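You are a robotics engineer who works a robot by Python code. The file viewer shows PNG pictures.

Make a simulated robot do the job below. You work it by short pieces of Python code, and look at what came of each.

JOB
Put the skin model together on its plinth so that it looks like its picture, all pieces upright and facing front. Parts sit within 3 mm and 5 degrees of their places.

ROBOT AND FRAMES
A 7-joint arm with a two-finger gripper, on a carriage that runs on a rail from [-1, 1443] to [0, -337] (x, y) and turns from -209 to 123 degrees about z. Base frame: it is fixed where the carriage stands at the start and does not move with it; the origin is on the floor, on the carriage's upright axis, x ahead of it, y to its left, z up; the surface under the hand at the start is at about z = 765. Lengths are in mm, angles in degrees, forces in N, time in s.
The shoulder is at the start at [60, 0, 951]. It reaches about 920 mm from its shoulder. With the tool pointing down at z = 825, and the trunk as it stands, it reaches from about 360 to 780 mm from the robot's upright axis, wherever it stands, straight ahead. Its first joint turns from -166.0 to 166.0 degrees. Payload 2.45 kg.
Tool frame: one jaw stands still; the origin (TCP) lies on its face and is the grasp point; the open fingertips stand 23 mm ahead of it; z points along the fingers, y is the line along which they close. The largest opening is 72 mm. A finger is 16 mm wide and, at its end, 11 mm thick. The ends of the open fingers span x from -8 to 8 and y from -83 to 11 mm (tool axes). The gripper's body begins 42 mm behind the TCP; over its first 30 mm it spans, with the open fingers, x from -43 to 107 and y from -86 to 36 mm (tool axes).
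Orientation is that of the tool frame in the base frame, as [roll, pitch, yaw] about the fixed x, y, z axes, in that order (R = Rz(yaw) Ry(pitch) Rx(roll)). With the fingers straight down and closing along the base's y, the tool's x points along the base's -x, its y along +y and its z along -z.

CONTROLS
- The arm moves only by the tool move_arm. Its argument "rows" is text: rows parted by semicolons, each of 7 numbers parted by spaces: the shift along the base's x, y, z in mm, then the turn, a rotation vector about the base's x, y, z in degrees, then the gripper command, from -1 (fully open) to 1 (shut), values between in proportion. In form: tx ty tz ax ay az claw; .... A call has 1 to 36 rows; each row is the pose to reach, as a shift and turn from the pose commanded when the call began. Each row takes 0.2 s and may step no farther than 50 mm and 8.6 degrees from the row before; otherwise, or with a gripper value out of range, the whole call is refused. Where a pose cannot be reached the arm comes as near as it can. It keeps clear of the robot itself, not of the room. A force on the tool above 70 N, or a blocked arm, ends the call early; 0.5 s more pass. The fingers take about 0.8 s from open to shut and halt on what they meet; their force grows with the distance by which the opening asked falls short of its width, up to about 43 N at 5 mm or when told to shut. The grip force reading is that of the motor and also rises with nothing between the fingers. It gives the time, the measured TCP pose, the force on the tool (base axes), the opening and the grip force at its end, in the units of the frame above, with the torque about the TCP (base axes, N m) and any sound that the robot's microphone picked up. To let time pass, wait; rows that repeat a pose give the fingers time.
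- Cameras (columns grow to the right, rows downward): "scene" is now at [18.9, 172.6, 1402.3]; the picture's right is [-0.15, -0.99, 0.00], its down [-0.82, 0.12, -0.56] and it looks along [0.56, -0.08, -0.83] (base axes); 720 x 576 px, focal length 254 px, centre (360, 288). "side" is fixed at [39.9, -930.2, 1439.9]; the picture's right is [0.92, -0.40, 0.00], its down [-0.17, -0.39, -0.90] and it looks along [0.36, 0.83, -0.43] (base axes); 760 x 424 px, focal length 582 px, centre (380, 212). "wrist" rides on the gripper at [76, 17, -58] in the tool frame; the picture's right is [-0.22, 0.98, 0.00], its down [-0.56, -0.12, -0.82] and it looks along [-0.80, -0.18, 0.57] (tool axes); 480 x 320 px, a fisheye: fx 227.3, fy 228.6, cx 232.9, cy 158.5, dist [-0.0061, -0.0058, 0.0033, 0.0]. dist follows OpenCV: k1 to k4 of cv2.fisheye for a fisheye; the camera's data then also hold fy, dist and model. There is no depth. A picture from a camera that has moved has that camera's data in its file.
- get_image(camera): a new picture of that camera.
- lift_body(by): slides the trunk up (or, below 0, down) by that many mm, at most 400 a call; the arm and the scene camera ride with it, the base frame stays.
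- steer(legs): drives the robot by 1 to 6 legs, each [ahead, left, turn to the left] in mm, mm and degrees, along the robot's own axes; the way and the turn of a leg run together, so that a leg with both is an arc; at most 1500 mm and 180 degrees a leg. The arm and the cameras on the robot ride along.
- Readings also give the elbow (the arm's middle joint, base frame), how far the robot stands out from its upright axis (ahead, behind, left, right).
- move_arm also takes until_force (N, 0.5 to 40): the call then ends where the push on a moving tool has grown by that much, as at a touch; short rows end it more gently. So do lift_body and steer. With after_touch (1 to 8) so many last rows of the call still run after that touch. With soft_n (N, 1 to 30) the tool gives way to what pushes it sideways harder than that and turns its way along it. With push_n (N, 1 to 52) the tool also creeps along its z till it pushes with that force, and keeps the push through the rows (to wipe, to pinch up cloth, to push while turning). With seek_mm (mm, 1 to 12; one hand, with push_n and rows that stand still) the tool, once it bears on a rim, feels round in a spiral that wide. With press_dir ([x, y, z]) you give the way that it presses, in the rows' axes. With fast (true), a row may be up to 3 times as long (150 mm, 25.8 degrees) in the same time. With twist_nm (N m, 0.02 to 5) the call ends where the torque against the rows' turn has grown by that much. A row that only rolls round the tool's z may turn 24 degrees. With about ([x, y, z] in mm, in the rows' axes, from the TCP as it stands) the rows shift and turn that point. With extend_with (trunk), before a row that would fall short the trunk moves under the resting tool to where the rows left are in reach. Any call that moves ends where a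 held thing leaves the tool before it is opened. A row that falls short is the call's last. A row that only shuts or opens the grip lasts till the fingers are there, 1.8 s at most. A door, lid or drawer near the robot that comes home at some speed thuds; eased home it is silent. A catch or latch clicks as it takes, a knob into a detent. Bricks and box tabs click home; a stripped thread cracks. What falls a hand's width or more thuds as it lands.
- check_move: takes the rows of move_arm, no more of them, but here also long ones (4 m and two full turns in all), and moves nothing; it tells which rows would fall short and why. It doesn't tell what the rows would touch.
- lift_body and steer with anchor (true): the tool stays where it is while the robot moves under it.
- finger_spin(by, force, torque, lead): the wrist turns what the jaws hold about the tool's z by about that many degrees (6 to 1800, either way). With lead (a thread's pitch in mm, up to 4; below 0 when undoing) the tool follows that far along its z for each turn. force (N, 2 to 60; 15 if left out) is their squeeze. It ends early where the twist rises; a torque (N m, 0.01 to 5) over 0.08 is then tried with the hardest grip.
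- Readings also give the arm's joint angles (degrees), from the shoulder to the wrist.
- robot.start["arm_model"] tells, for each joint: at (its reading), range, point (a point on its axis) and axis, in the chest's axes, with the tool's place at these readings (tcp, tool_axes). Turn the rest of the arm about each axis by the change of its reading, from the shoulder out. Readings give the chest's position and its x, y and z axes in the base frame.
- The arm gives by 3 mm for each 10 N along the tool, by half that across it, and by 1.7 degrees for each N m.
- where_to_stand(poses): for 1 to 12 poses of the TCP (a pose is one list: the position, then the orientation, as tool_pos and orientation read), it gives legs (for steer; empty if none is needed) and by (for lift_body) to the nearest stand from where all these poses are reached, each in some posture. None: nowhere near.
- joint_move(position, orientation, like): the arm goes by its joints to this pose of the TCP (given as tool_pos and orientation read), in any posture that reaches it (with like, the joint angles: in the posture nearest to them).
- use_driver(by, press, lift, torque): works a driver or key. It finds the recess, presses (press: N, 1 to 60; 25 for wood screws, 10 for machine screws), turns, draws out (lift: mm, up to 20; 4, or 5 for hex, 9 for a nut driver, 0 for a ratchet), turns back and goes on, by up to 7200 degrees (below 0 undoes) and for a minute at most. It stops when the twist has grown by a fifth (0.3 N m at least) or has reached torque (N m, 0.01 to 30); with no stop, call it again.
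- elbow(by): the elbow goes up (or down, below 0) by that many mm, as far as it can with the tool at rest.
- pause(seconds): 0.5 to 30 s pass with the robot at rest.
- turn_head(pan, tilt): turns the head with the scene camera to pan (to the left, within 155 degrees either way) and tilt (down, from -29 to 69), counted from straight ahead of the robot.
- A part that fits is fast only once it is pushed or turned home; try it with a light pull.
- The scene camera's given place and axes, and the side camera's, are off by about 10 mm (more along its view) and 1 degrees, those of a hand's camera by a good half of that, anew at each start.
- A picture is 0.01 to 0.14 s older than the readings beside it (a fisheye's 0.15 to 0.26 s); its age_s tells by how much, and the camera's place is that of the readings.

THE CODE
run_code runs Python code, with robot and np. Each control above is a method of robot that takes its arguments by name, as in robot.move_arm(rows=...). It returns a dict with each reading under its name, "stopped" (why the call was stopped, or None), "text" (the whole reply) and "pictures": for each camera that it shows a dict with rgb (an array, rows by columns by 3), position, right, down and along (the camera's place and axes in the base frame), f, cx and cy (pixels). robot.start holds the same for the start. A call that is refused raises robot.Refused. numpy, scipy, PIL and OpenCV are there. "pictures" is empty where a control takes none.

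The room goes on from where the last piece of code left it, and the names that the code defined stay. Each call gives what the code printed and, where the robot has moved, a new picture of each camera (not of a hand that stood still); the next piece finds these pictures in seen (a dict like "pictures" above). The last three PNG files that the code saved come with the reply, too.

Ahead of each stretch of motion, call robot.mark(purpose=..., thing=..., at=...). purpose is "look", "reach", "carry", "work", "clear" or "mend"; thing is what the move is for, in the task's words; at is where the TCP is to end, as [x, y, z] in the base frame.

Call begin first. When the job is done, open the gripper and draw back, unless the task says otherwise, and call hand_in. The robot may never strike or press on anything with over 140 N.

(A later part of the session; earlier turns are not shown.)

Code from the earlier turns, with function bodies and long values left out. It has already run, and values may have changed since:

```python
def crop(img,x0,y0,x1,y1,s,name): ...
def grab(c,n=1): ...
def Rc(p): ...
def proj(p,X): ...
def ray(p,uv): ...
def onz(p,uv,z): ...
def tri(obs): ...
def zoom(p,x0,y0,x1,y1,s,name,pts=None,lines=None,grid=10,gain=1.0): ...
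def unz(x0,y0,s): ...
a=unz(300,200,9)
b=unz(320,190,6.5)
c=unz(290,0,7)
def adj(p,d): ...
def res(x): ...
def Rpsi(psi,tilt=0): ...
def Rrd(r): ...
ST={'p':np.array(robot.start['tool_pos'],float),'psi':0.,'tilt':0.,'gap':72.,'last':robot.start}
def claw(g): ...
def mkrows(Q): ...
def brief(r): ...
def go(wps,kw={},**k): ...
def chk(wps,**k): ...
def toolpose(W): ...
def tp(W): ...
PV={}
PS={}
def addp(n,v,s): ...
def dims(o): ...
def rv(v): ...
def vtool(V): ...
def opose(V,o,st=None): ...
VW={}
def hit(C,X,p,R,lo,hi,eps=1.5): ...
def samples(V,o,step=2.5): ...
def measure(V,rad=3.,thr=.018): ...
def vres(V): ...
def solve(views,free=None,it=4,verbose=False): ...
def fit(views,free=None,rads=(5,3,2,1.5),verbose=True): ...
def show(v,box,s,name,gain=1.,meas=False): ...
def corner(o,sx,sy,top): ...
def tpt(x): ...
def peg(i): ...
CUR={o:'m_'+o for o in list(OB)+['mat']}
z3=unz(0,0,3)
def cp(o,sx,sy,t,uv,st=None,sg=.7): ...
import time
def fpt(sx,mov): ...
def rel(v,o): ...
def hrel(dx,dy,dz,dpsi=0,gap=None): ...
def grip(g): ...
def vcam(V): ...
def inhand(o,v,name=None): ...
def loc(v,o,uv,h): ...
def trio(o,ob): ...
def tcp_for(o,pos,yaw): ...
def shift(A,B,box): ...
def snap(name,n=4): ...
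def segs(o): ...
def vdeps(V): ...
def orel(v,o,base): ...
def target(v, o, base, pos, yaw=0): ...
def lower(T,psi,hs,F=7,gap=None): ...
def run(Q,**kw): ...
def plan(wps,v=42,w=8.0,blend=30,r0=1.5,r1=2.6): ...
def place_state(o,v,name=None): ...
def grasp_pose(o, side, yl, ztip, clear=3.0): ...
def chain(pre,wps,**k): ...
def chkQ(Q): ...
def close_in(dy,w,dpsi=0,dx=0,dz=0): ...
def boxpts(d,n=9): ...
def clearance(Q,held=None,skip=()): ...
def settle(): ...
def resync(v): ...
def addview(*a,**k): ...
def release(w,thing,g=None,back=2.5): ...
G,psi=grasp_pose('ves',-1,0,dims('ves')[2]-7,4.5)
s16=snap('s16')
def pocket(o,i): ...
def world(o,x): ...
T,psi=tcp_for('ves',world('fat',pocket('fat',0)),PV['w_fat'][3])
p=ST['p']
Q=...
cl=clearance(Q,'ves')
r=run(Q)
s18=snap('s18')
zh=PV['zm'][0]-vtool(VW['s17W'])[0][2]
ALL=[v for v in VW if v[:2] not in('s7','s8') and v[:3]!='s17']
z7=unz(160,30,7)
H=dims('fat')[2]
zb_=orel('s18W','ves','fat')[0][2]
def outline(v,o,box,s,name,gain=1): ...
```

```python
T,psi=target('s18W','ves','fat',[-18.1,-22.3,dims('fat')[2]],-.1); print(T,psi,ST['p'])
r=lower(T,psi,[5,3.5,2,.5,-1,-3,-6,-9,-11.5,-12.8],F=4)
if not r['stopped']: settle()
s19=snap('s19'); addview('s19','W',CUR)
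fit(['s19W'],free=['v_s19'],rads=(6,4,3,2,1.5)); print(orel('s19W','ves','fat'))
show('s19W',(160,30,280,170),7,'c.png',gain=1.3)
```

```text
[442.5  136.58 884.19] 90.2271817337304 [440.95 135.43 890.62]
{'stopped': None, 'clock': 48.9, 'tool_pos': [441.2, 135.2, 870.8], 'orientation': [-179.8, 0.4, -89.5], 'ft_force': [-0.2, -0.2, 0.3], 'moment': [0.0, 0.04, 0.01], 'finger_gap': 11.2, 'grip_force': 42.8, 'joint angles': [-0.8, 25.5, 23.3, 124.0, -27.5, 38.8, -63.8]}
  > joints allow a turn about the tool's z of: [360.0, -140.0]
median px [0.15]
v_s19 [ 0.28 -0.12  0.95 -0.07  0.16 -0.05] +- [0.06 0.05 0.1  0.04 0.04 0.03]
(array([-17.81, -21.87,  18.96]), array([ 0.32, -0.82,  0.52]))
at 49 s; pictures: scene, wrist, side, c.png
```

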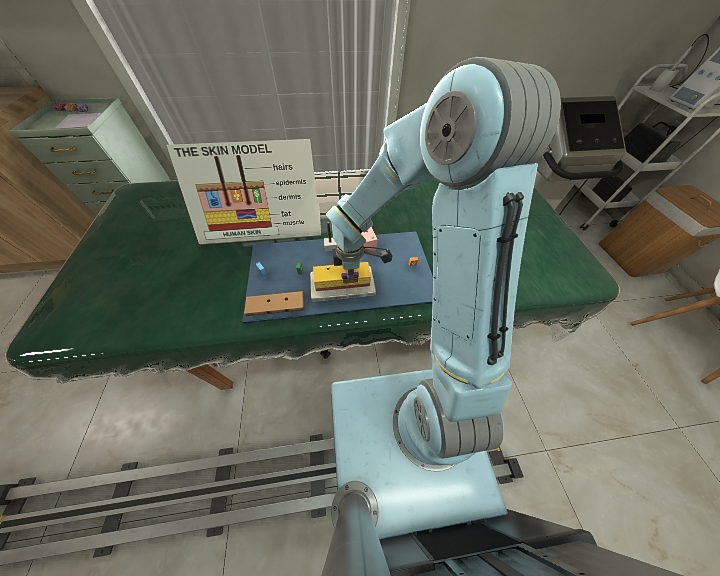

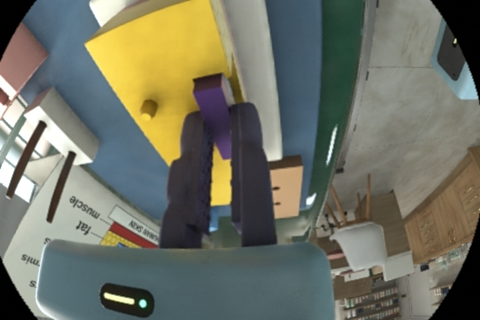

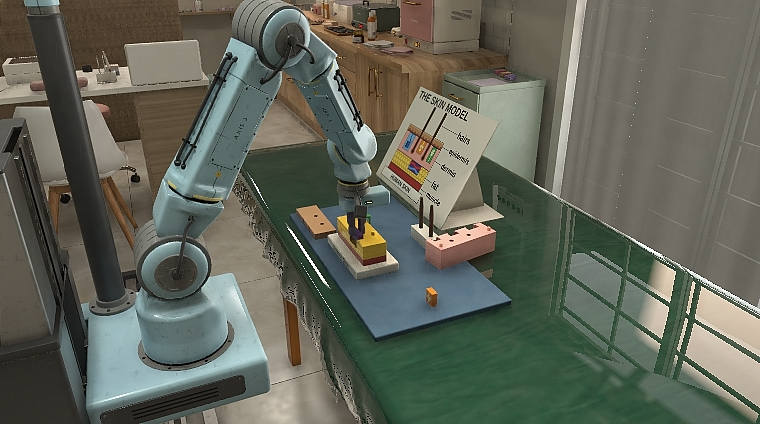

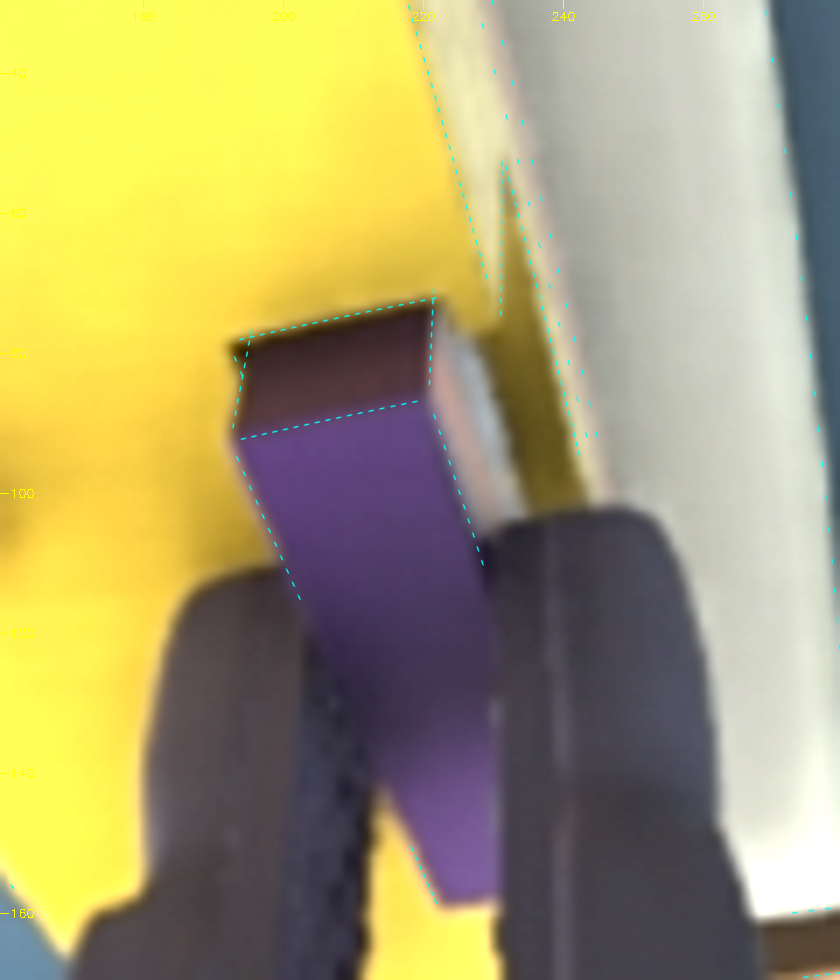

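```python
resync('s19W')
release(12,'blood vessel insert',g=22,back=2)
x=world('fat',pocket('fat',0)-[0,0,22]); addp('w_ves',[*x,PV['w_fat'][3],0,0],[1,1,3,1,1,1]); CUR['ves']='w_ves'
s20=snap('s20'); addview('s20','W',CUR)
fit(['s20W'],free=['v_s20'],rads=(6,4,3,2,1.5))
outline('s20W',['ves'],(160,30,280,170),7,'a.png',1.3); zoom(s20['D'],335,215,390,270,16,'b.png',gain=1.3); zoom(s20['S'],325,252,380,295,18,'c.png',gain=1.3)
```

```text
{'stopped': None, 'clock': 51.1, 'tool_pos': [438.9, 136.9, 873.4], 'orientation': [-179.8, 0.3, -89.5], 'ft_force': [0.0, 0.0, 0.2], 'moment': [-0.01, 0.0, 0.0], 'finger_gap': 22.0, 'grip_force': 0.0, 'joint angles': [-0.8, 25.1, 23.4, 124.2, -27.4, 38.9, -63.8]}
  > joints allow a turn about the tool's z of: [360.0, -140.0]
median px [0.15]
v_s20 [ 1.59 -0.9  -0.57 -0.02  0.08 -0.03] +- [0.05 0.06 0.12 0.04 0.04 0.03]
at 51 s; pictures: scene, wrist, side, a.png, b.png, c.png
```

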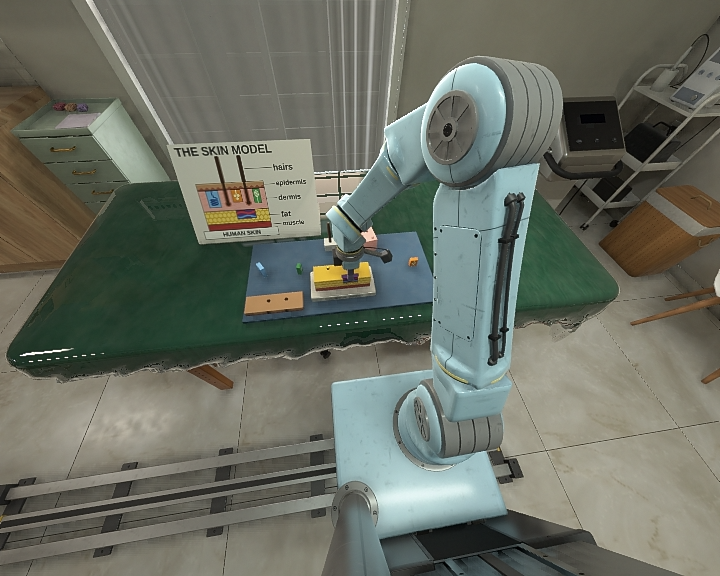

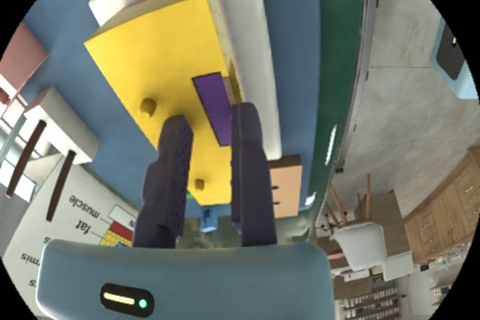

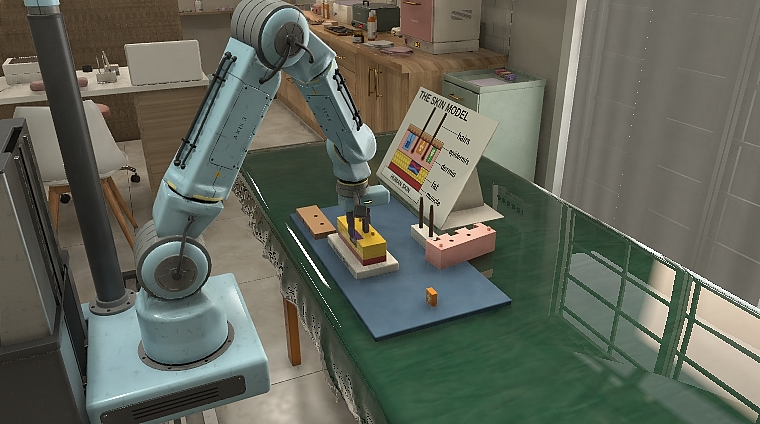

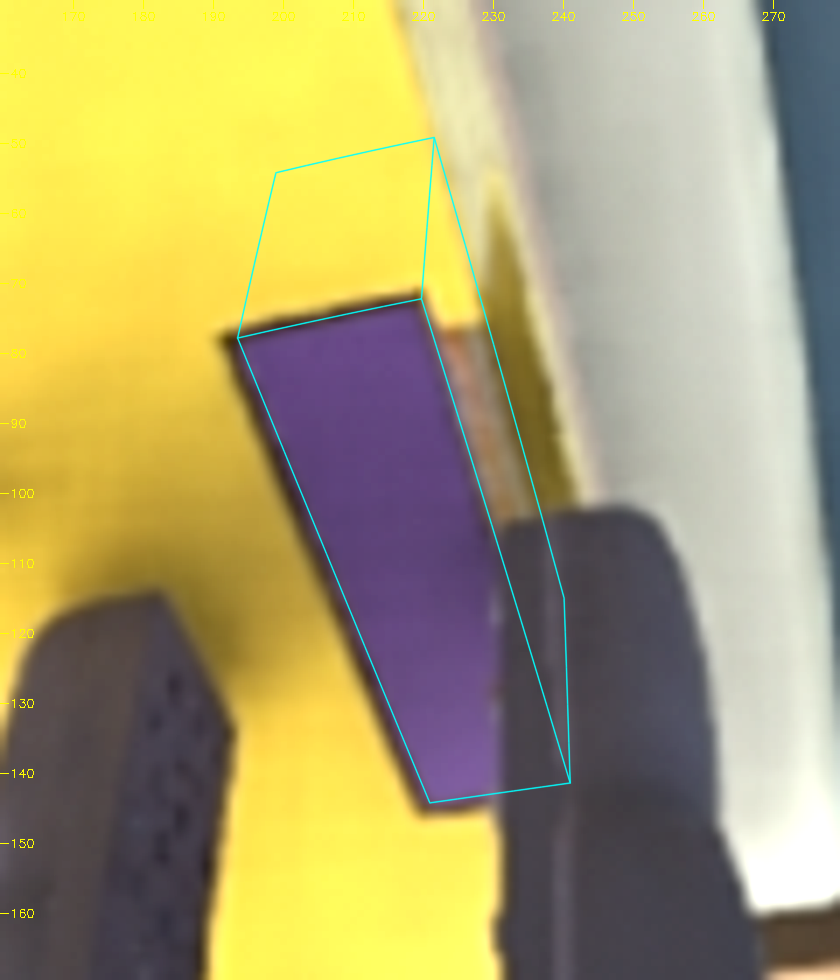

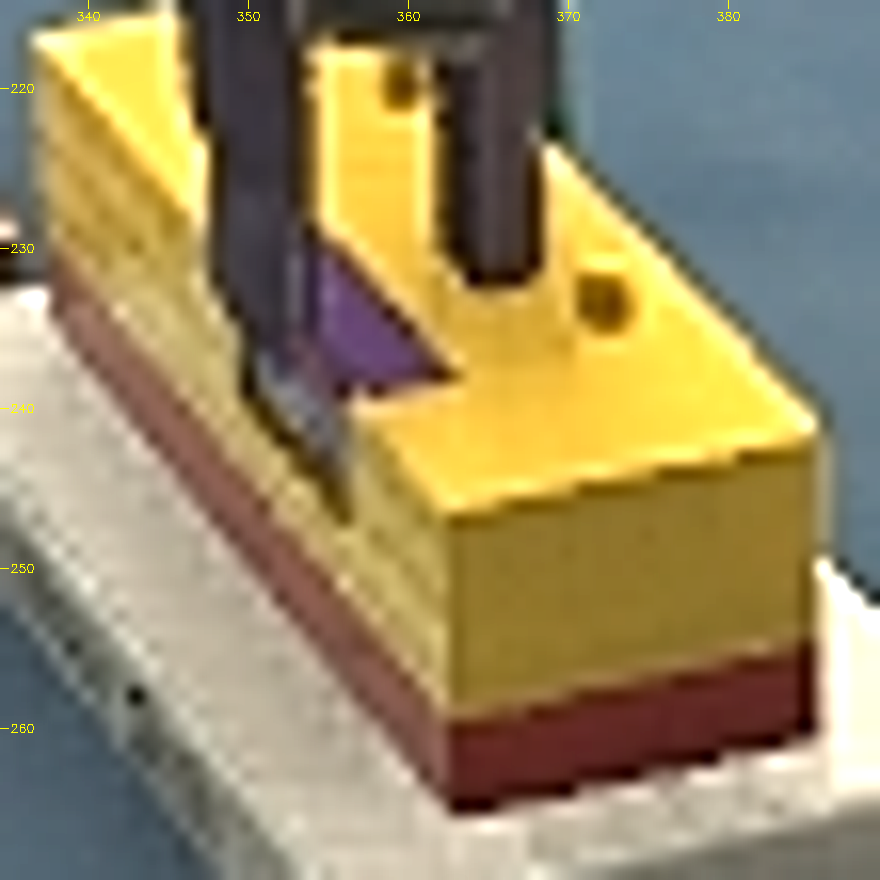

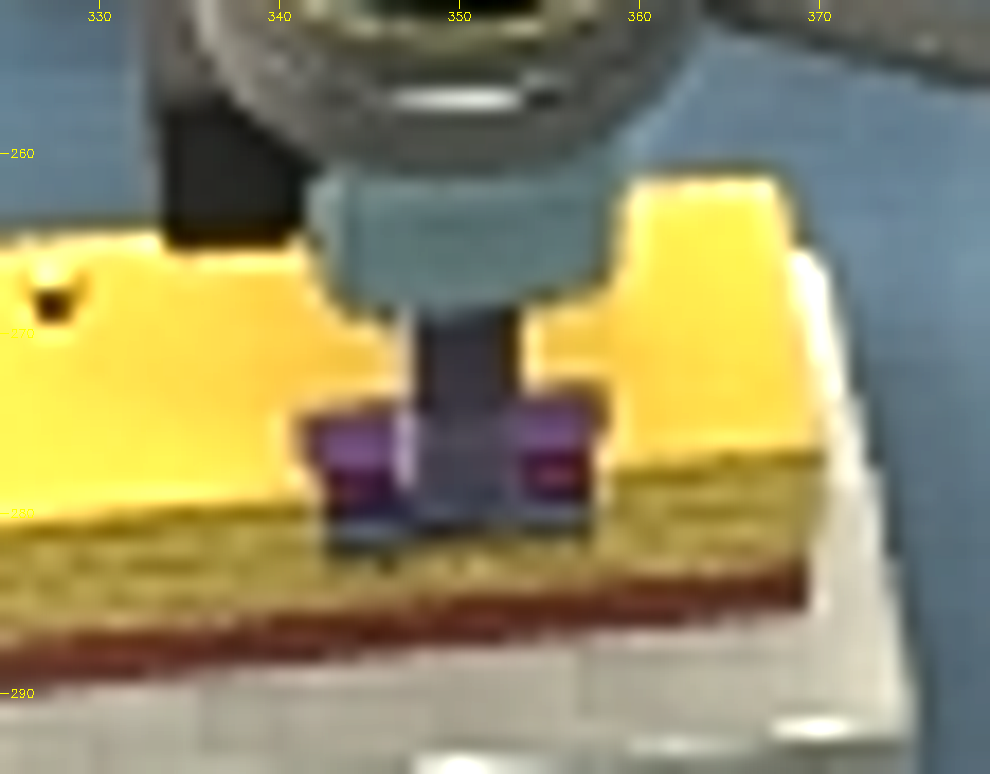

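```python
for nm,ob in (('hR top',[('s18W',z3(60,541)),('s0D',b(726,98)),('s0W',c(1162,660)),('s1W',z3(879,667))]),('hL top',[('s18W',z3(173,616)),('s14W',z3(63,672)),('s0D',b(660,45)),('s0W',c(1262,657)),('s1W',z3(922,679))]),
   ('hR base',[('s18W',z3(158,343)),('s6W',z3(1314,298)),('s0D',b(720,300)),('s0W',c(1007,474))]),('hL base',[('s18W',z3(240,430)),('s14W',z3(146,453)),('s0D',b(656,243)),('s0W',c(1111,480))])):
    print(nm,*tri([(vcam(VW[v]),uv) for v,uv in ob]))
V=VW['s2W']; cam=vcam(V); tp_,tR=vtool(V)
for uv in[(330,270),(322,246),(305,242),(200,249),(50,239)]:
    C=tR.T@(cam['position']-tp_); d=tR.T@ray(cam,uv)[0]; print(uv,C+d*(16-C[0])/d[0])
print('easel corner',*tri([(vcam(VW['s0S']),a(189,317)),(vcam(VW['s0D']),b(783,262)),(vcam(VW['s0W']),c(1043,583))]))
HAIR={'hR':[631,132,778,890],'hL':[631,182,778,890]}
G,psi=grasp_pose('der',-1,9,23,3.0); print(G,psi)
p=ST['p'].copy()
Q=plan([[p[0]+5,p[1],940,ST['psi'],26],[G[0],G[1],948,psi,66],[*G,psi,66]],v=[28,42,24],blend=[(30,45),(40,25)])
cl=clearance(Q); chkQ(Q); print(Q)
```

```text
hR top [630.85 133.73 884.65] [array([0.4, 0.4]), array([0. , 0.1]), array([-0.1, -0.2]), array([-0.2,  0.3])]
hL top [631.22 183.88 884.04] [array([0.1, 0.6]), array([0.4, 0.7]), array([0.2, 0.4]), array([-0.3, -0.1]), array([0.2, 0.2])]
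hR base [630.82 133.14 805.44] [array([ 0.7, -0.4]), array([0.2, 0.4]), array([-0., -0.]), array([-0. ,  0.3])]
hL base [630.55 182.59 806.26] [array([ 0.6, -0.3]), array([-0.1, -0.3]), array([ 0. , -0.2]), array([-0. ,  0.3])]
(330, 270) [ 16.    27.94 -50.55]
(322, 246) [ 16.    26.65 -43.98]
(305, 242) [ 16.    22.38 -42.26]
(200, 249) [ 16.    -5.82 -42.02]
(50, 239) [ 16.   -78.08 -42.78]
easel corner [702.34 213.82 768.7 ] [array([-0.1,  0. ]), array([-0.2, -0.2]), array([-0.3,  0.1])]
[678.15 101.42 823.81] 9.618607388512743
{'mus': (35.3, 'fix', 0.0), 'fat': (3.0, 'fix', 0.0), 'ves': (3.8, 'fix', 0.0), 'hR': (0.0, 'body', 16.5), 'der': (3.0, 'fix', 16.5), 'stand': (19.9, 'fix', 19.0)}
19 rows every row is in reach
[[440.64 135.64 882.68  90.42  22.55   0.  ]
 [442.53 135.64 907.69  90.42  24.05   0.  ]
 [456.02 133.94 933.18  86.4   27.56   0.  ]
 [479.09 130.63 940.7   78.58  31.83   0.  ]
 [501.69 127.32 941.95  70.77  35.73   0.  ]
 [524.25 124.01 942.72  62.95  39.6    0.  ]
 [546.82 120.69 943.49  55.13  43.47   0.  ]
 [569.38 117.38 944.27  47.31  47.34   0.  ]
 [591.95 114.07 945.04  39.49  51.21   0.  ]
 [614.51 110.76 945.82  31.67  55.08   0.  ]
 [637.07 107.45 946.59  23.85  58.95   0.  ]
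 [659.64 104.14 944.84  16.03  62.82   0.  ]
 [677.66 101.49 928.01   9.79  65.92   0.  ]
 [678.15 101.42 904.5    9.62  66.     0.  ]
 [678.15 101.42 881.05   9.62  66.     0.  ]
 [678.15 101.42 857.59   9.62  66.     0.  ]
 [678.15 101.42 836.47   9.62  66.     0.  ]
 [678.15 101.42 826.05   9.62  66.     0.  ]
 [678.15 101.42 823.81   9.62  66.     0.  ]]
at 51 s; pictures: scene, wrist, side
```

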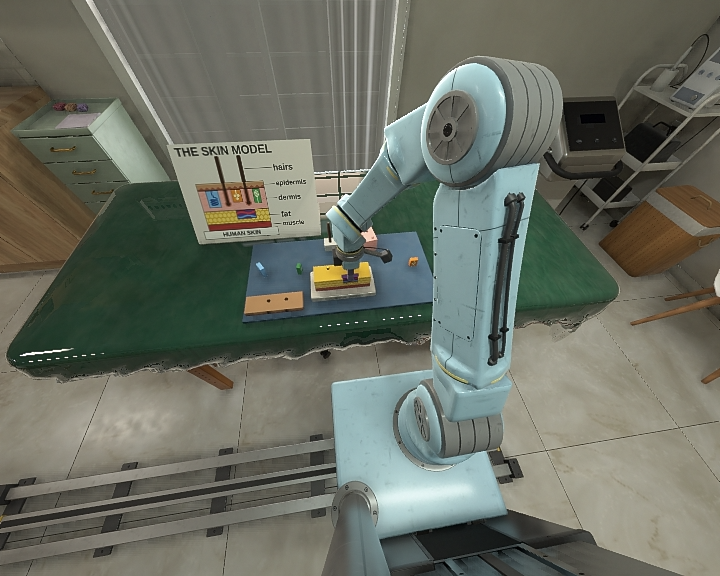

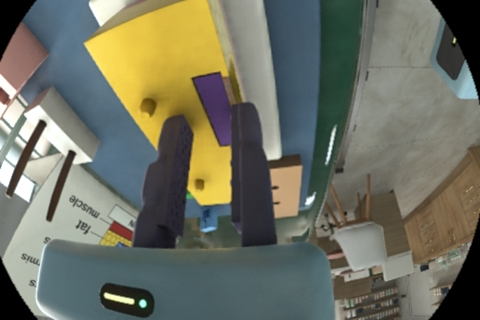

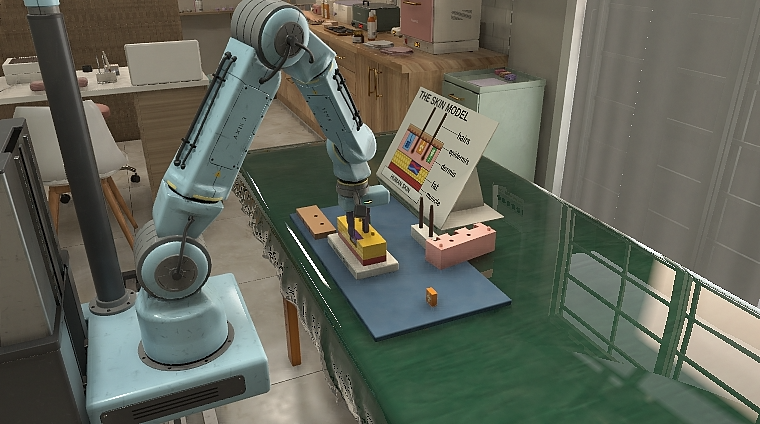

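```python
HAIR={'hR':[630.8,133.4,778,886],'hL':[630.8,183.2,778,886]}
G,psi=grasp_pose('der',-1,10,22,3.0); print(G,psi)
p=ST['p'].copy()
Q=plan([[p[0]+5,p[1],925,ST['psi'],26],[G[0],G[1],948,psi,66],[*G,psi,66]],v=[28,42,22],blend=[(30,45),(40,25)])
cl=clearance(Q[:-5])
robot.mark(purpose='reach',thing='dermis layer',at=[float(v) for v in G])
r=run(Q); assert not r['stopped']
s21=snap('s21'); addview('s21','W',CUR); PS['v_s21'][2]=3
addview('s21','D',CUR,use=['mus','fat','plinth']); addview('s21','S',CUR,use=['mus','fat','plinth'])
fit(['s21W'],free=['v_s21'],rads=(6,4,3,2,1.5)); print(rel('s21W','der'))
show('s21W',(0,0,480,250),3,'a.png'); zoom(s21['D'],400,160,520,280,8,'b.png')
```

```text
[679.13 101.59 822.81] 9.618607388512743
{'mus': (35.3, 'fix', 0.0), 'fat': (3.0, 'fix', 0.0), 'ves': (3.8, 'fix', 0.0), 'hR': (33.9, 'fix', 9.75)}
{'stopped': None, 'clock': 55.1, 'tool_pos': [677.2, 102.3, 821.4], 'orientation': [179.9, 0.0, -170.4], 'ft_force': [0.7, 0.5, -0.2], 'moment': [0.01, 0.02, 0.05], 'finger_gap': 64.5, 'grip_force': 0.0, 'joint angles': [-7.4, 52.5, 3.5, 74.9, -20.0, 61.5, -14.6]}
  > joints allow a turn about the tool's z of: [280.0, -180.0]
median px [0.32]
v_s21 [ 1.46 -1.37  1.46  0.11 -0.   -0.1 ] +- [0.05 0.04 0.06 0.05 0.07 0.05]
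(array([-10.03, -29.75, -44.74]), array([-89.84,   0.15,  -0.24]))
at 55 s; pictures: scene, wrist, side, a.png, b.png
```

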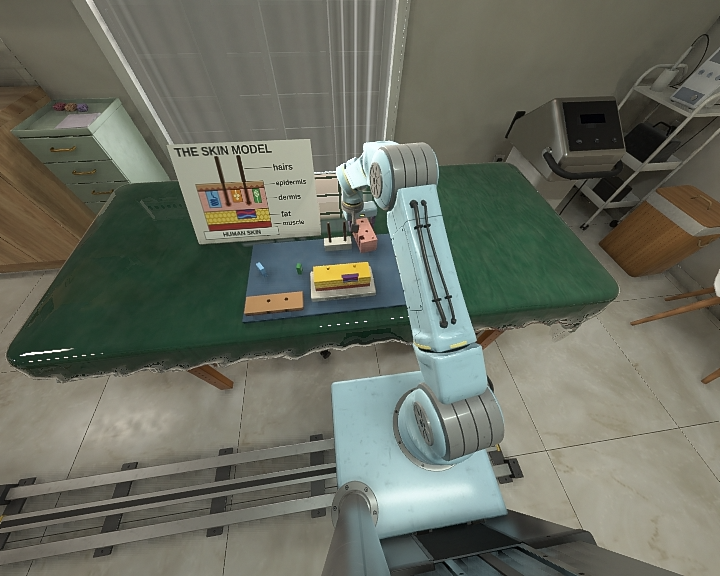

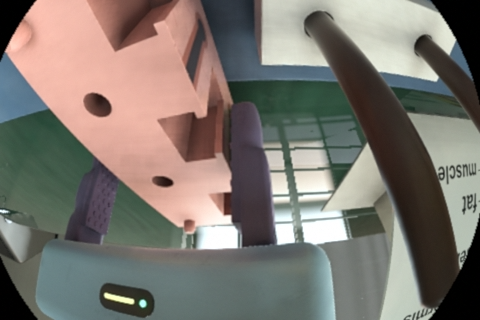

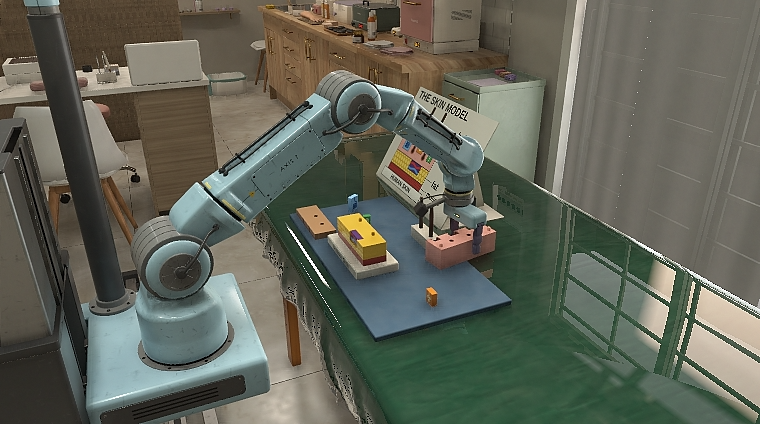

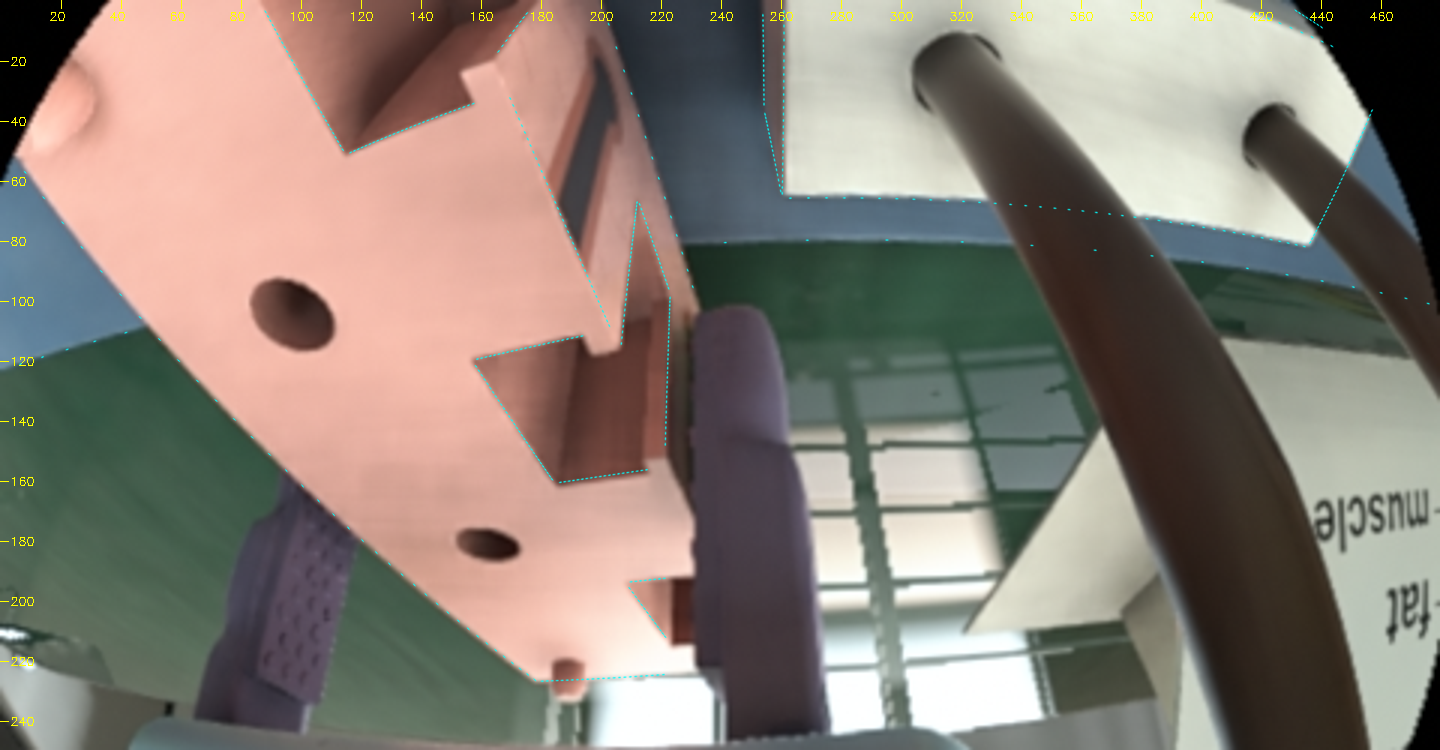

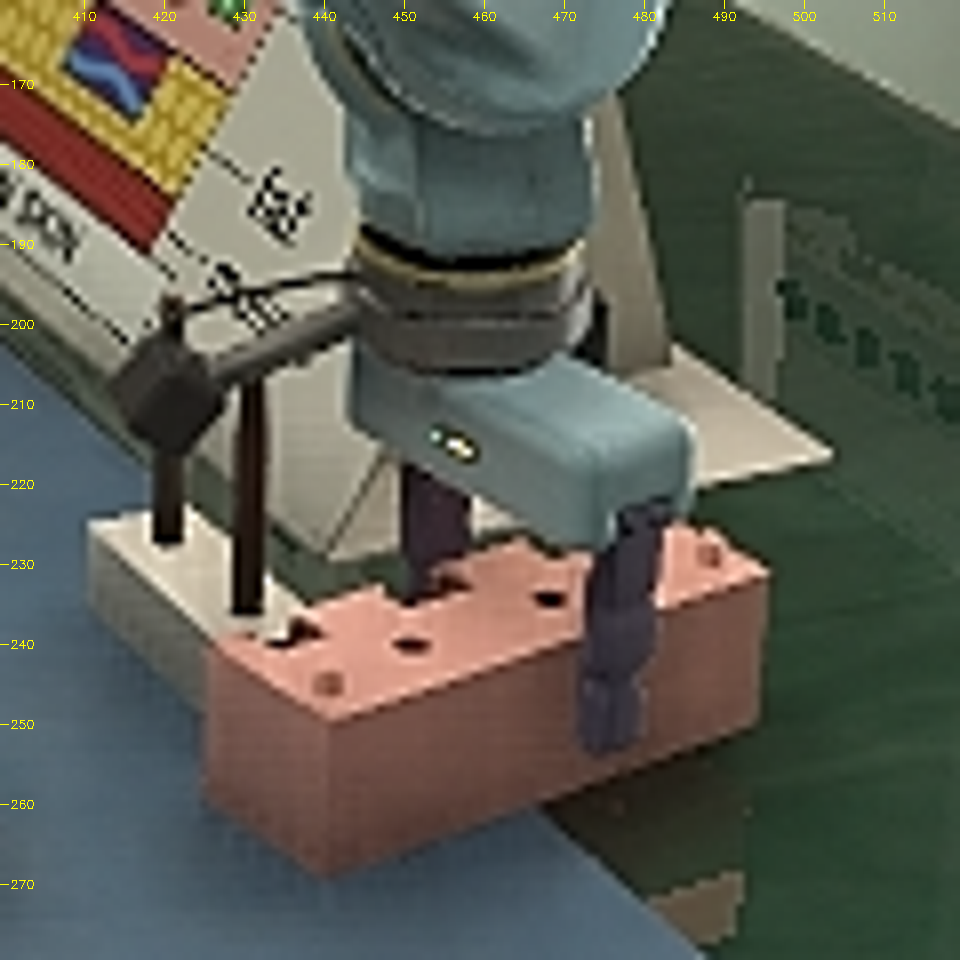

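```python
r=close_in(-2.3,55,.15); assert 52<r['finger_gap']<57
s22=snap('s22'); addp('h_der',[-10,-27.2,-44,-90,.2,0],[3,.3,3,.2,.4,.5]); CUR['der']='h_der'
addview('s22','W',CUR); fit(['s22W'],free=['v_s22','h_der'],rads=(6,4,3,2,1.5))
T,psi=tcp_for('der',world('fat',[0,0,32]),PV['w_fat'][3]); print(T,psi)
p=ST['p'].copy()
Q=plan([[p[0],p[1],p[2]+12,ST['psi'],0],[p[0],p[1]-12,948,ST['psi'],0],[T[0],T[1],948,psi,0],[T[0],T[1],T[2]+14,psi,0]],v=[10,24,36,16],blend=[4,(25,40),(40,18)])
cl=clearance(Q[6:],'der') ; chkQ(Q)
def clearance(Q,held=None,skip=()):
    out={}; Q=np.array(Q); Q=np.vstack([np.r_[ST['p'],ST['psi'],ST['gap'],0],Q]); Q=np.array([np.interp(np.arange(0,len(Q)-.99,.25),np.arange(len(Q)),Q[:,k]) for k in range(6)]).T
    for i,q in enumerate(Q):
        g=max(q[4],dims(held)[0]) if held else q[4]
        Ps={'fix':boxpts([16,14,65],4)+[0,7,-23],'mov':boxpts([16,14,65],4)+[0,-g-8,-23],'body':boxpts([64,116,60])+[12,-28,42],'ring':boxpts([90,90,60],5)+[0,0,70],'cam':boxpts([48,36,40],5)+[-83,18,42]}
        if held: h=PV[CUR[held]]; Ps['held']=boxpts(dims(held))@rv([0,0,h[3]]).T+h[:3]
        for k,Pt in Ps.items():
            X=Pt@rv([0,0,q[3]]).T+q[:3]
            for o in list(CUR)+list(HAIR):
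                if o==held or o in skip or o=='mat': continue
                if o in HAIR: hh=HAIR[o]; p=np.array(hh[:3]); R=np.eye(3); d=np.array([9,9,hh[3]-hh[2]])
                else: p,R=opose(None,o,CUR[o]); d=dims(o)
                L=(X-p)@R-[0,0,d[2]/2]; ds=np.linalg.norm(np.maximum(abs(L)-d/2,0),axis=1).min()
                if ds<out.get(o,(40,))[0]: out[o]=(round(float(ds),1),k,i/4)
    print(out); return out
cl=clearance(Q,'der'); assert min(v[0] for v in cl.values())>11
robot.mark(purpose='carry',thing='dermis layer',at=[float(v) for v in T])
r=run(Q); assert not r['stopped']; settle()
s23=snap('s23'); addp('h_der2',PV['h_der'],[1,.3,1,.2,.4,.5]); CUR['der']='h_der2'
addview('s23','W',CUR); addview('s23','D',CUR,use=['mus','fat','der']); addview('s23','S',CUR,use=['mus','fat','der'])
fit(['s23W'],free=['v_s23','h_der2'],rads=(6,4,3,2,1.5)); print(orel('s23W','der','fat'))
show('s23W',(0,0,480,250),3,'a.png'); show('s23D',(315,175,415,290),9,'b.png'); show('s23S',(300,240,390,310),12,'c.png')
```

```text
{'stopped': None, 'clock': 56.3, 'tool_pos': [678.3, 100.2, 821.1], 'orientation': [179.9, 0.1, -170.4], 'ft_force': [-0.7, -0.3, -0.5], 'moment': [-0.05, -0.02, 0.01], 'finger_gap': 54.4, 'grip_force': 42.2, 'joint angles': [-7.2, 52.5, 3.5, 74.7, -20.0, 61.7, -14.9]}
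  > joints allow a turn about the tool's z of: [280.0, -180.0]
median px [0.21]
h_der [-10.79 -27.26 -43.59 -89.91  -0.11   0.22] +- [0.13 0.07 0.07 0.08 0.08 0.08]
v_s22 [ 1.9  -1.42 -0.29  0.16  0.02  0.01] +- [0.2  0.09 0.29 0.12 0.18 0.11]
[438.14 168.53 891.55] 89.92811626121386
{'stand': (18.7, 'held', 0.0), 'hR': (0.0, 'cam', 0.0), 'hL': (20.2, 'held', 4.5), 'fat': (14.4, 'held', 14.0), 'ves': (15.0, 'held', 14.0)}
20 rows every row is in reach
{'stand': (18.7, 'held', 0.0), 'hR': (6.8, 'ring', 0.0), 'hL': (20.2, 'held', 10.5), 'fat': (14.4, 'held', 20.0), 'ves': (15.0, 'held', 20.0)}
Traceback (most recent call last):
  File "code36", line 24, in <module>
    cl=clearance(Q,'der'); assert min(v[0] for v in cl.values())>11
                                  ^^^^^^^^^^^^^^^^^^^^^^^^^^^^^^^^^
AssertionError
at 56 s; pictures: scene, wrist, side
```

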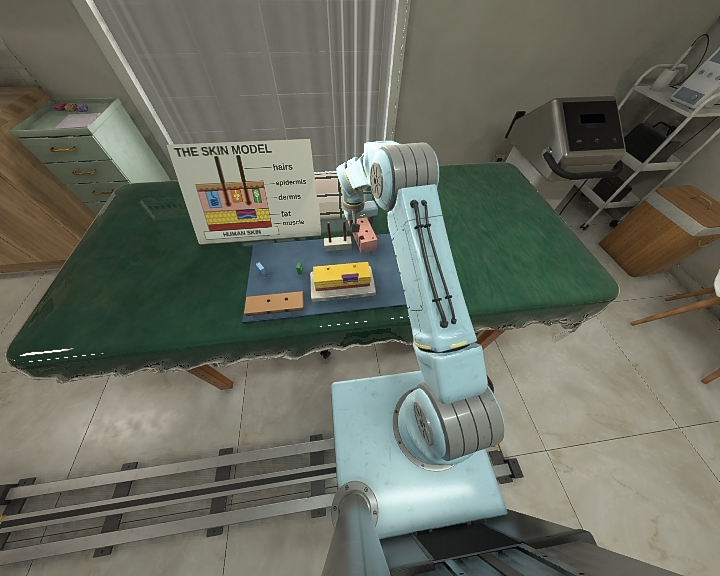

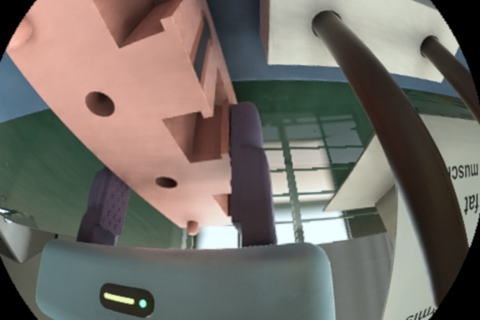

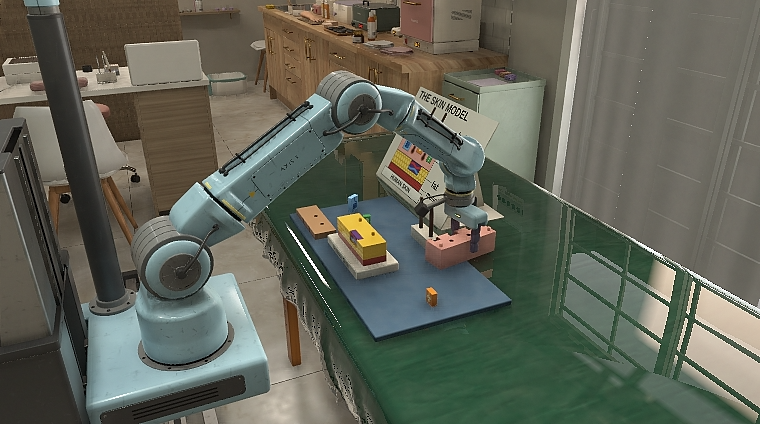

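```python
p=ST['p'].copy()
Q=plan([[p[0],p[1],p[2]+12,ST['psi'],0],[p[0],p[1]-12,952,ST['psi'],0],[T[0],T[1],950,psi,0],[T[0],T[1],T[2]+14,psi,0]],v=[10,24,36,16],blend=[4,(25,40),(40,18)])
sv=dict(ST); ST['p']=Q[3][:3]; cl=clearance(Q[4:],'der'); ST.update(sv); assert min(v[0] for v in cl.values())>11
robot.mark(purpose='carry',thing='dermis layer',at=[float(v) for v in T])
r=run(Q); assert not r['stopped']; settle()
s23=snap('s23'); addp('h_der2',PV['h_der'],[1,.3,1,.2,.4,.5]); CUR['der']='h_der2'
addview('s23','W',CUR); addview('s23','D',CUR,use=['mus','fat','der']); addview('s23','S',CUR,use=['mus','fat','der'])
fit(['s23W'],free=['v_s23','h_der2'],rads=(6,4,3,2,1.5)); print(orel('s23W','der','fat'))
show('s23W',(0,0,480,250),3,'a.png'); show('s23D',(315,175,415,290),9,'b.png'); show('s23S',(300,240,390,310),12,'c.png')
```

```text
{'hR': (21.4, 'held', 7.5), 'hL': (23.1, 'held', 6.5), 'fat': (14.4, 'held', 16.0), 'ves': (15.0, 'held', 16.0)}
{'stopped': None, 'clock': 60.9, 'tool_pos': [437.7, 170.1, 904.5], 'orientation': [179.9, 0.3, -90.3], 'ft_force': [0.4, 0.4, -2.9], 'moment': [0.07, 0.06, 0.02], 'finger_gap': 54.4, 'grip_force': 41.1, 'joint angles': [-4.7, 22.7, 24.0, 120.4, -25.9, 45.9, -63.8]}
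  > joints allow a turn about the tool's z of: [360.0, -140.0]
median px [0.15]
h_der2 [-10.81 -27.19 -43.57 -89.84  -0.03   0.24] +- [0.12 0.07 0.07 0.08 0.08 0.08]
v_s23 [ 0.52 -0.3  -0.41 -0.04 -0.02  0.07] +- [0.14 0.48 0.35 0.11 0.09 0.07]
(array([ 0.11,  1.13, 44.77]), array([-0.13, -0.05, -0.01]))
at 61 s; pictures: scene, wrist, side, a.png, b.png, c.png
```

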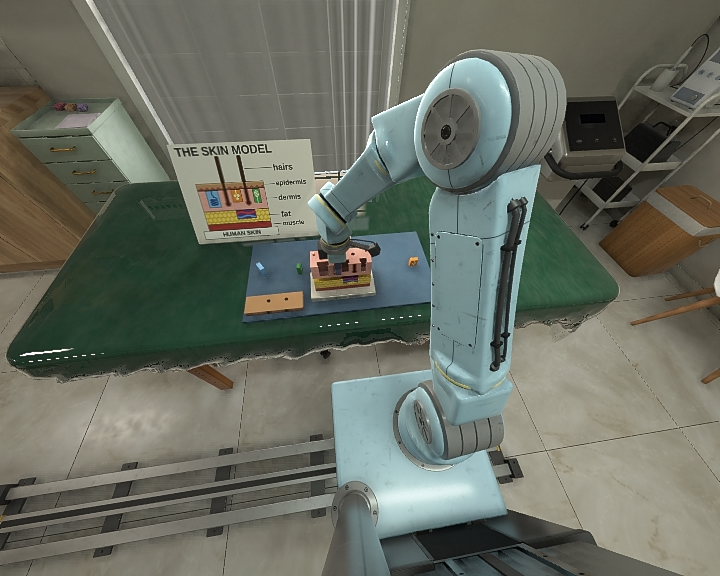

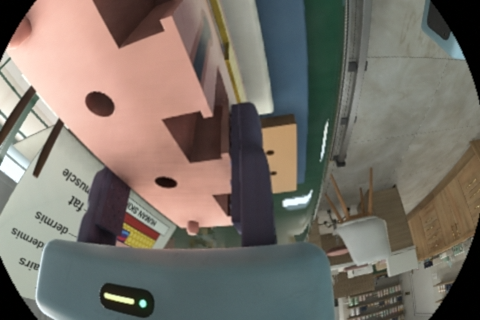

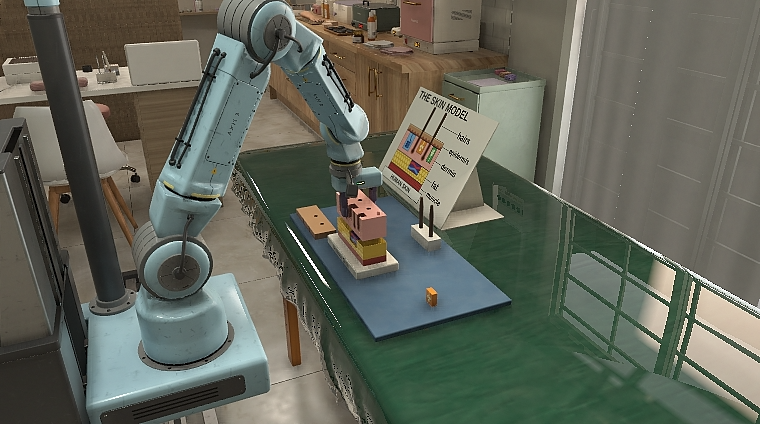

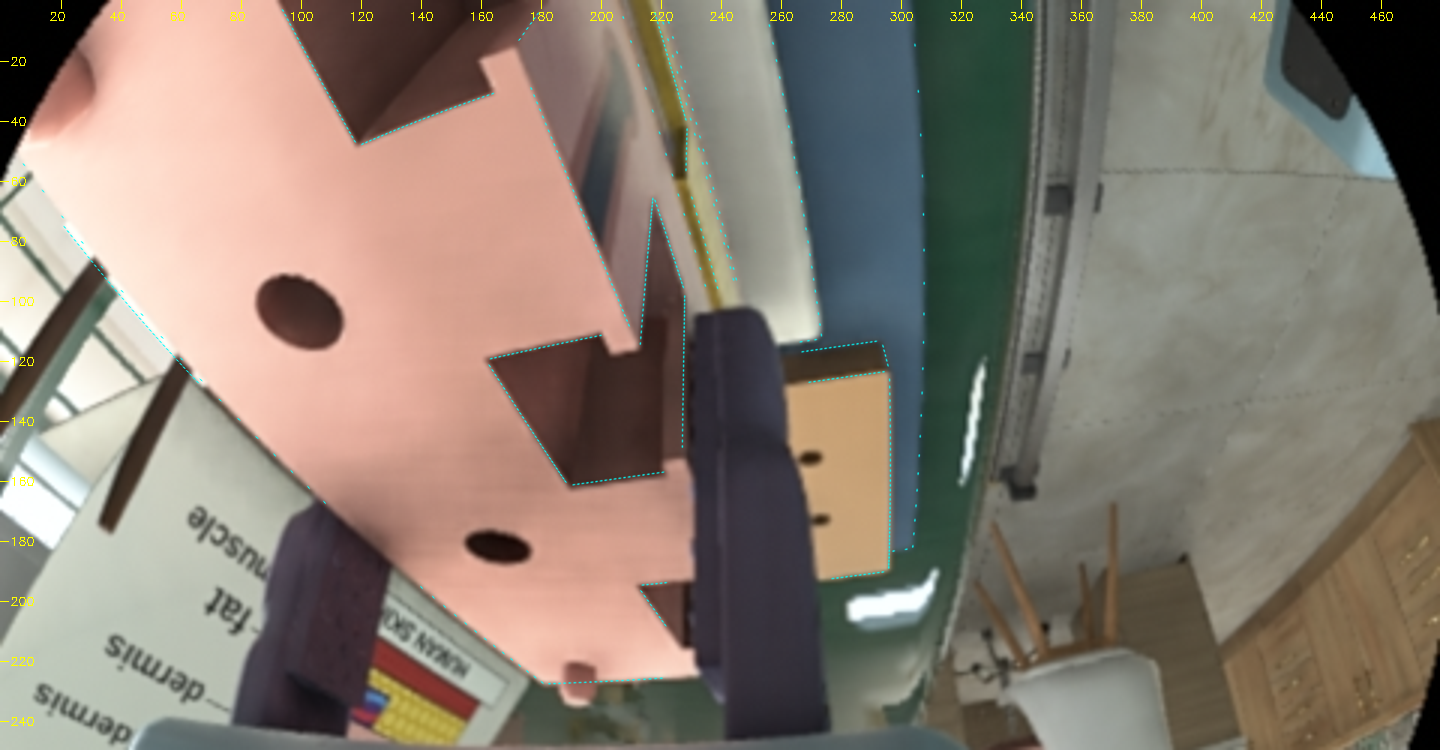

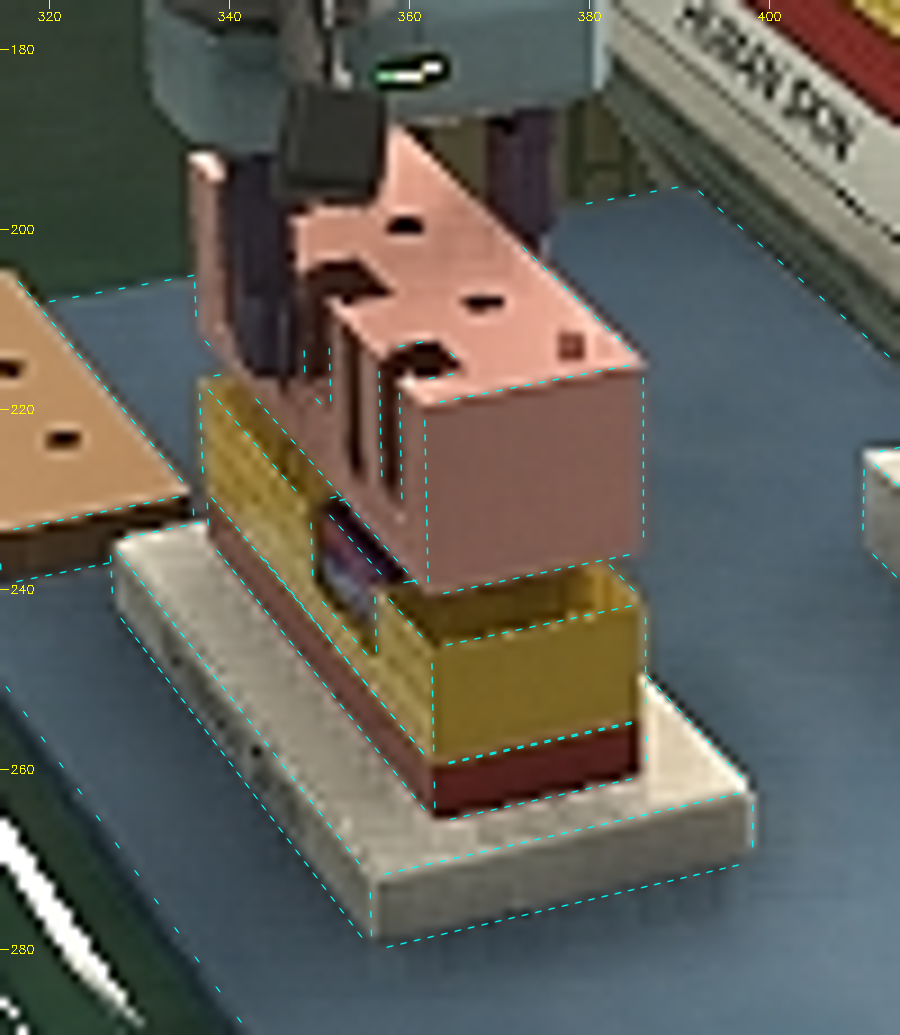

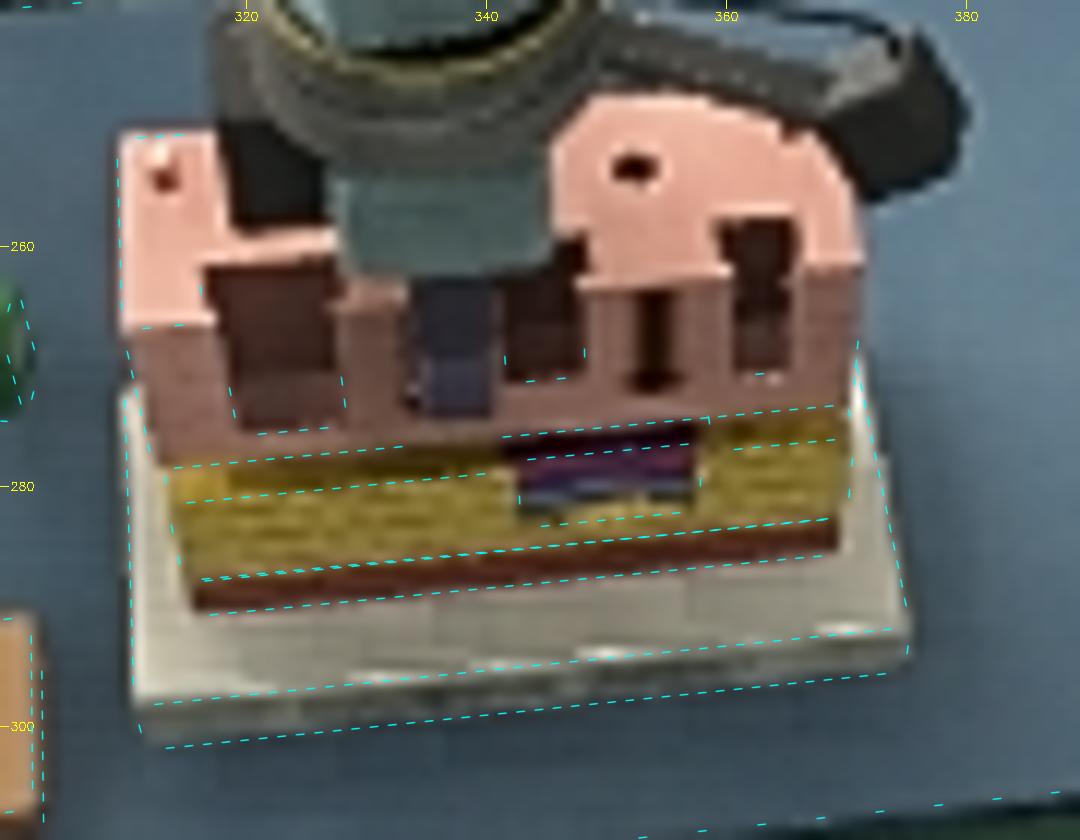

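```python
def allv(): return [v for v in VW if v[:2] not in('s7','s8') and v[:3] not in('s17',)]
t=time.time()
fit(allv(),rads=(2,1.5),verbose=['cW','zm','slab','w_fat','h_der2','v_s23','n_der','d_der','lip','m_ora','m_gre','m_blu','d_gre','d_blu']); print(time.time()-t)
print(orel('s23W','der','fat'))
T,psi=target('s23W','der','fat',[0.2,0,32]); print(T,psi,ST['p'])
assert np.linalg.norm((T-ST['p'])[:2])<3
r=lower(T,psi,[11.5,9.5,8,6,3.5,1.5,0,-1.5,-3,-4.5],F=9)
s24=snap('s24'); addview('s24','W',CUR); addview('s24','D',CUR,use=['der','fat'])
fit(['s24W','s24D'],free=['v_s24'],rads=(6,4,3,2,1.5)); print(orel('s24W','der','fat'))
show('s24W',(0,0,480,250),3,'a.png'); zoom(s24['D'],315,175,415,290,9,'b.png')
```

```text
median px [0.13 0.13 0.09 0.1  0.12 0.14 0.11 0.11 0.18 0.16 0.11 0.18 0.18 0.17 0.14 0.16 0.13 0.15 0.15 0.25 0.12 0.09 0.11 0.14 0.15 0.21 0.14 0.17 0.12 0.09 0.13
 0.13 0.13 0.11 0.15 0.16 0.11 0.07 0.13 0.12]
cW [-1.31 -0.34  2.24 -0.35  0.23  0.29] +- [0.26 0.17 0.39 0.06 0.07 0.08]
zm [777.8] +- [0.42]
d_der [ 55.   160.    49.59] +- [4.   4.   0.09]
m_ora [520.7  -76.58   0.04] +- [0.28 0.27 0.29]
d_gre [11.98 18.18 36.05] +- [1.76 1.95 2.29]
m_gre [530.65 284.61  78.42] +- [1.35 1.04 6.95]
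d_blu [14.81 29.3  39.16] +- [0.56 1.48 0.56]
m_blu [539.92 401.31 130.03] +- [0.7  1.44 2.  ]
slab [ 54.89 159.78] +- [0.07 0.19]
n_der [ 47.71  30.67  16.12  40.23  -8.95  25.17  16.18  30.14 -57.79  19.15  16.16  35.21] +- [0.27 0.5  0.11 0.39 0.12 0.09 0.05 0.21 0.12 0.14 0.05 0.25]
lip [3.12 2.5 ] +- [0.04 1.  ]
w_fat [465.11 157.84 815.74   0.03  -0.02   0.15] +- [0.27 0.28 0.43 0.09 0.05 0.08]
h_der2 [-10.84 -27.19 -43.61 -89.85  -0.02   0.17] +- [0.26 0.13 0.38 0.1  0.09 0.09]
v_s23 [ 0.36 -0.38 -0.32 -0.06  0.03  0.07] +- [0.3  0.44 0.35 0.09 0.09 0.08]
11.901132106781006
(array([ 0.08,  0.86, 45.  ]), array([-0.16, -0.08,  0.06]))
[438.2  167.59 892.55] 90.08802616389065 [438.14 168.53 905.55]
{'stopped': "stopped in row 10: the force on the tool changed by as much as was asked; the commanded pose now lies on the row's line, as far along as the tool got", 'clock': 64.0, 'tool_pos': [437.6, 168.1, 891.8], 'orientation': [180.0, 0.3, -90.3], 'ft_force': [-0.3, 0.8, -4.5], 'moment': [0.05, 0.1, 0.0], 'finger_gap': 54.4, 'grip_force': 41.4, 'joint angles': [-5.1, 23.9, 23.3, 121.3, -26.3, 43.5, -62.3]}
  > joints allow a turn about the tool's z of: [360.0, -140.0]
  > stopped in row 10: the force on the tool changed by as much as was asked; the commanded pose now lies on the row's line, as far along as the tool got
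median px [0.1  0.24]
v_s24 [ 1.35  2.35 -2.59 -0.06  0.74  0.1 ] +- [0.13 0.4  0.26 0.09 0.08 0.06]
(array([ 0.44,  1.6 , 29.42]), array([-0.12,  0.63,  0.03]))
at 64 s; pictures: scene, wrist, side, a.png, b.png
```

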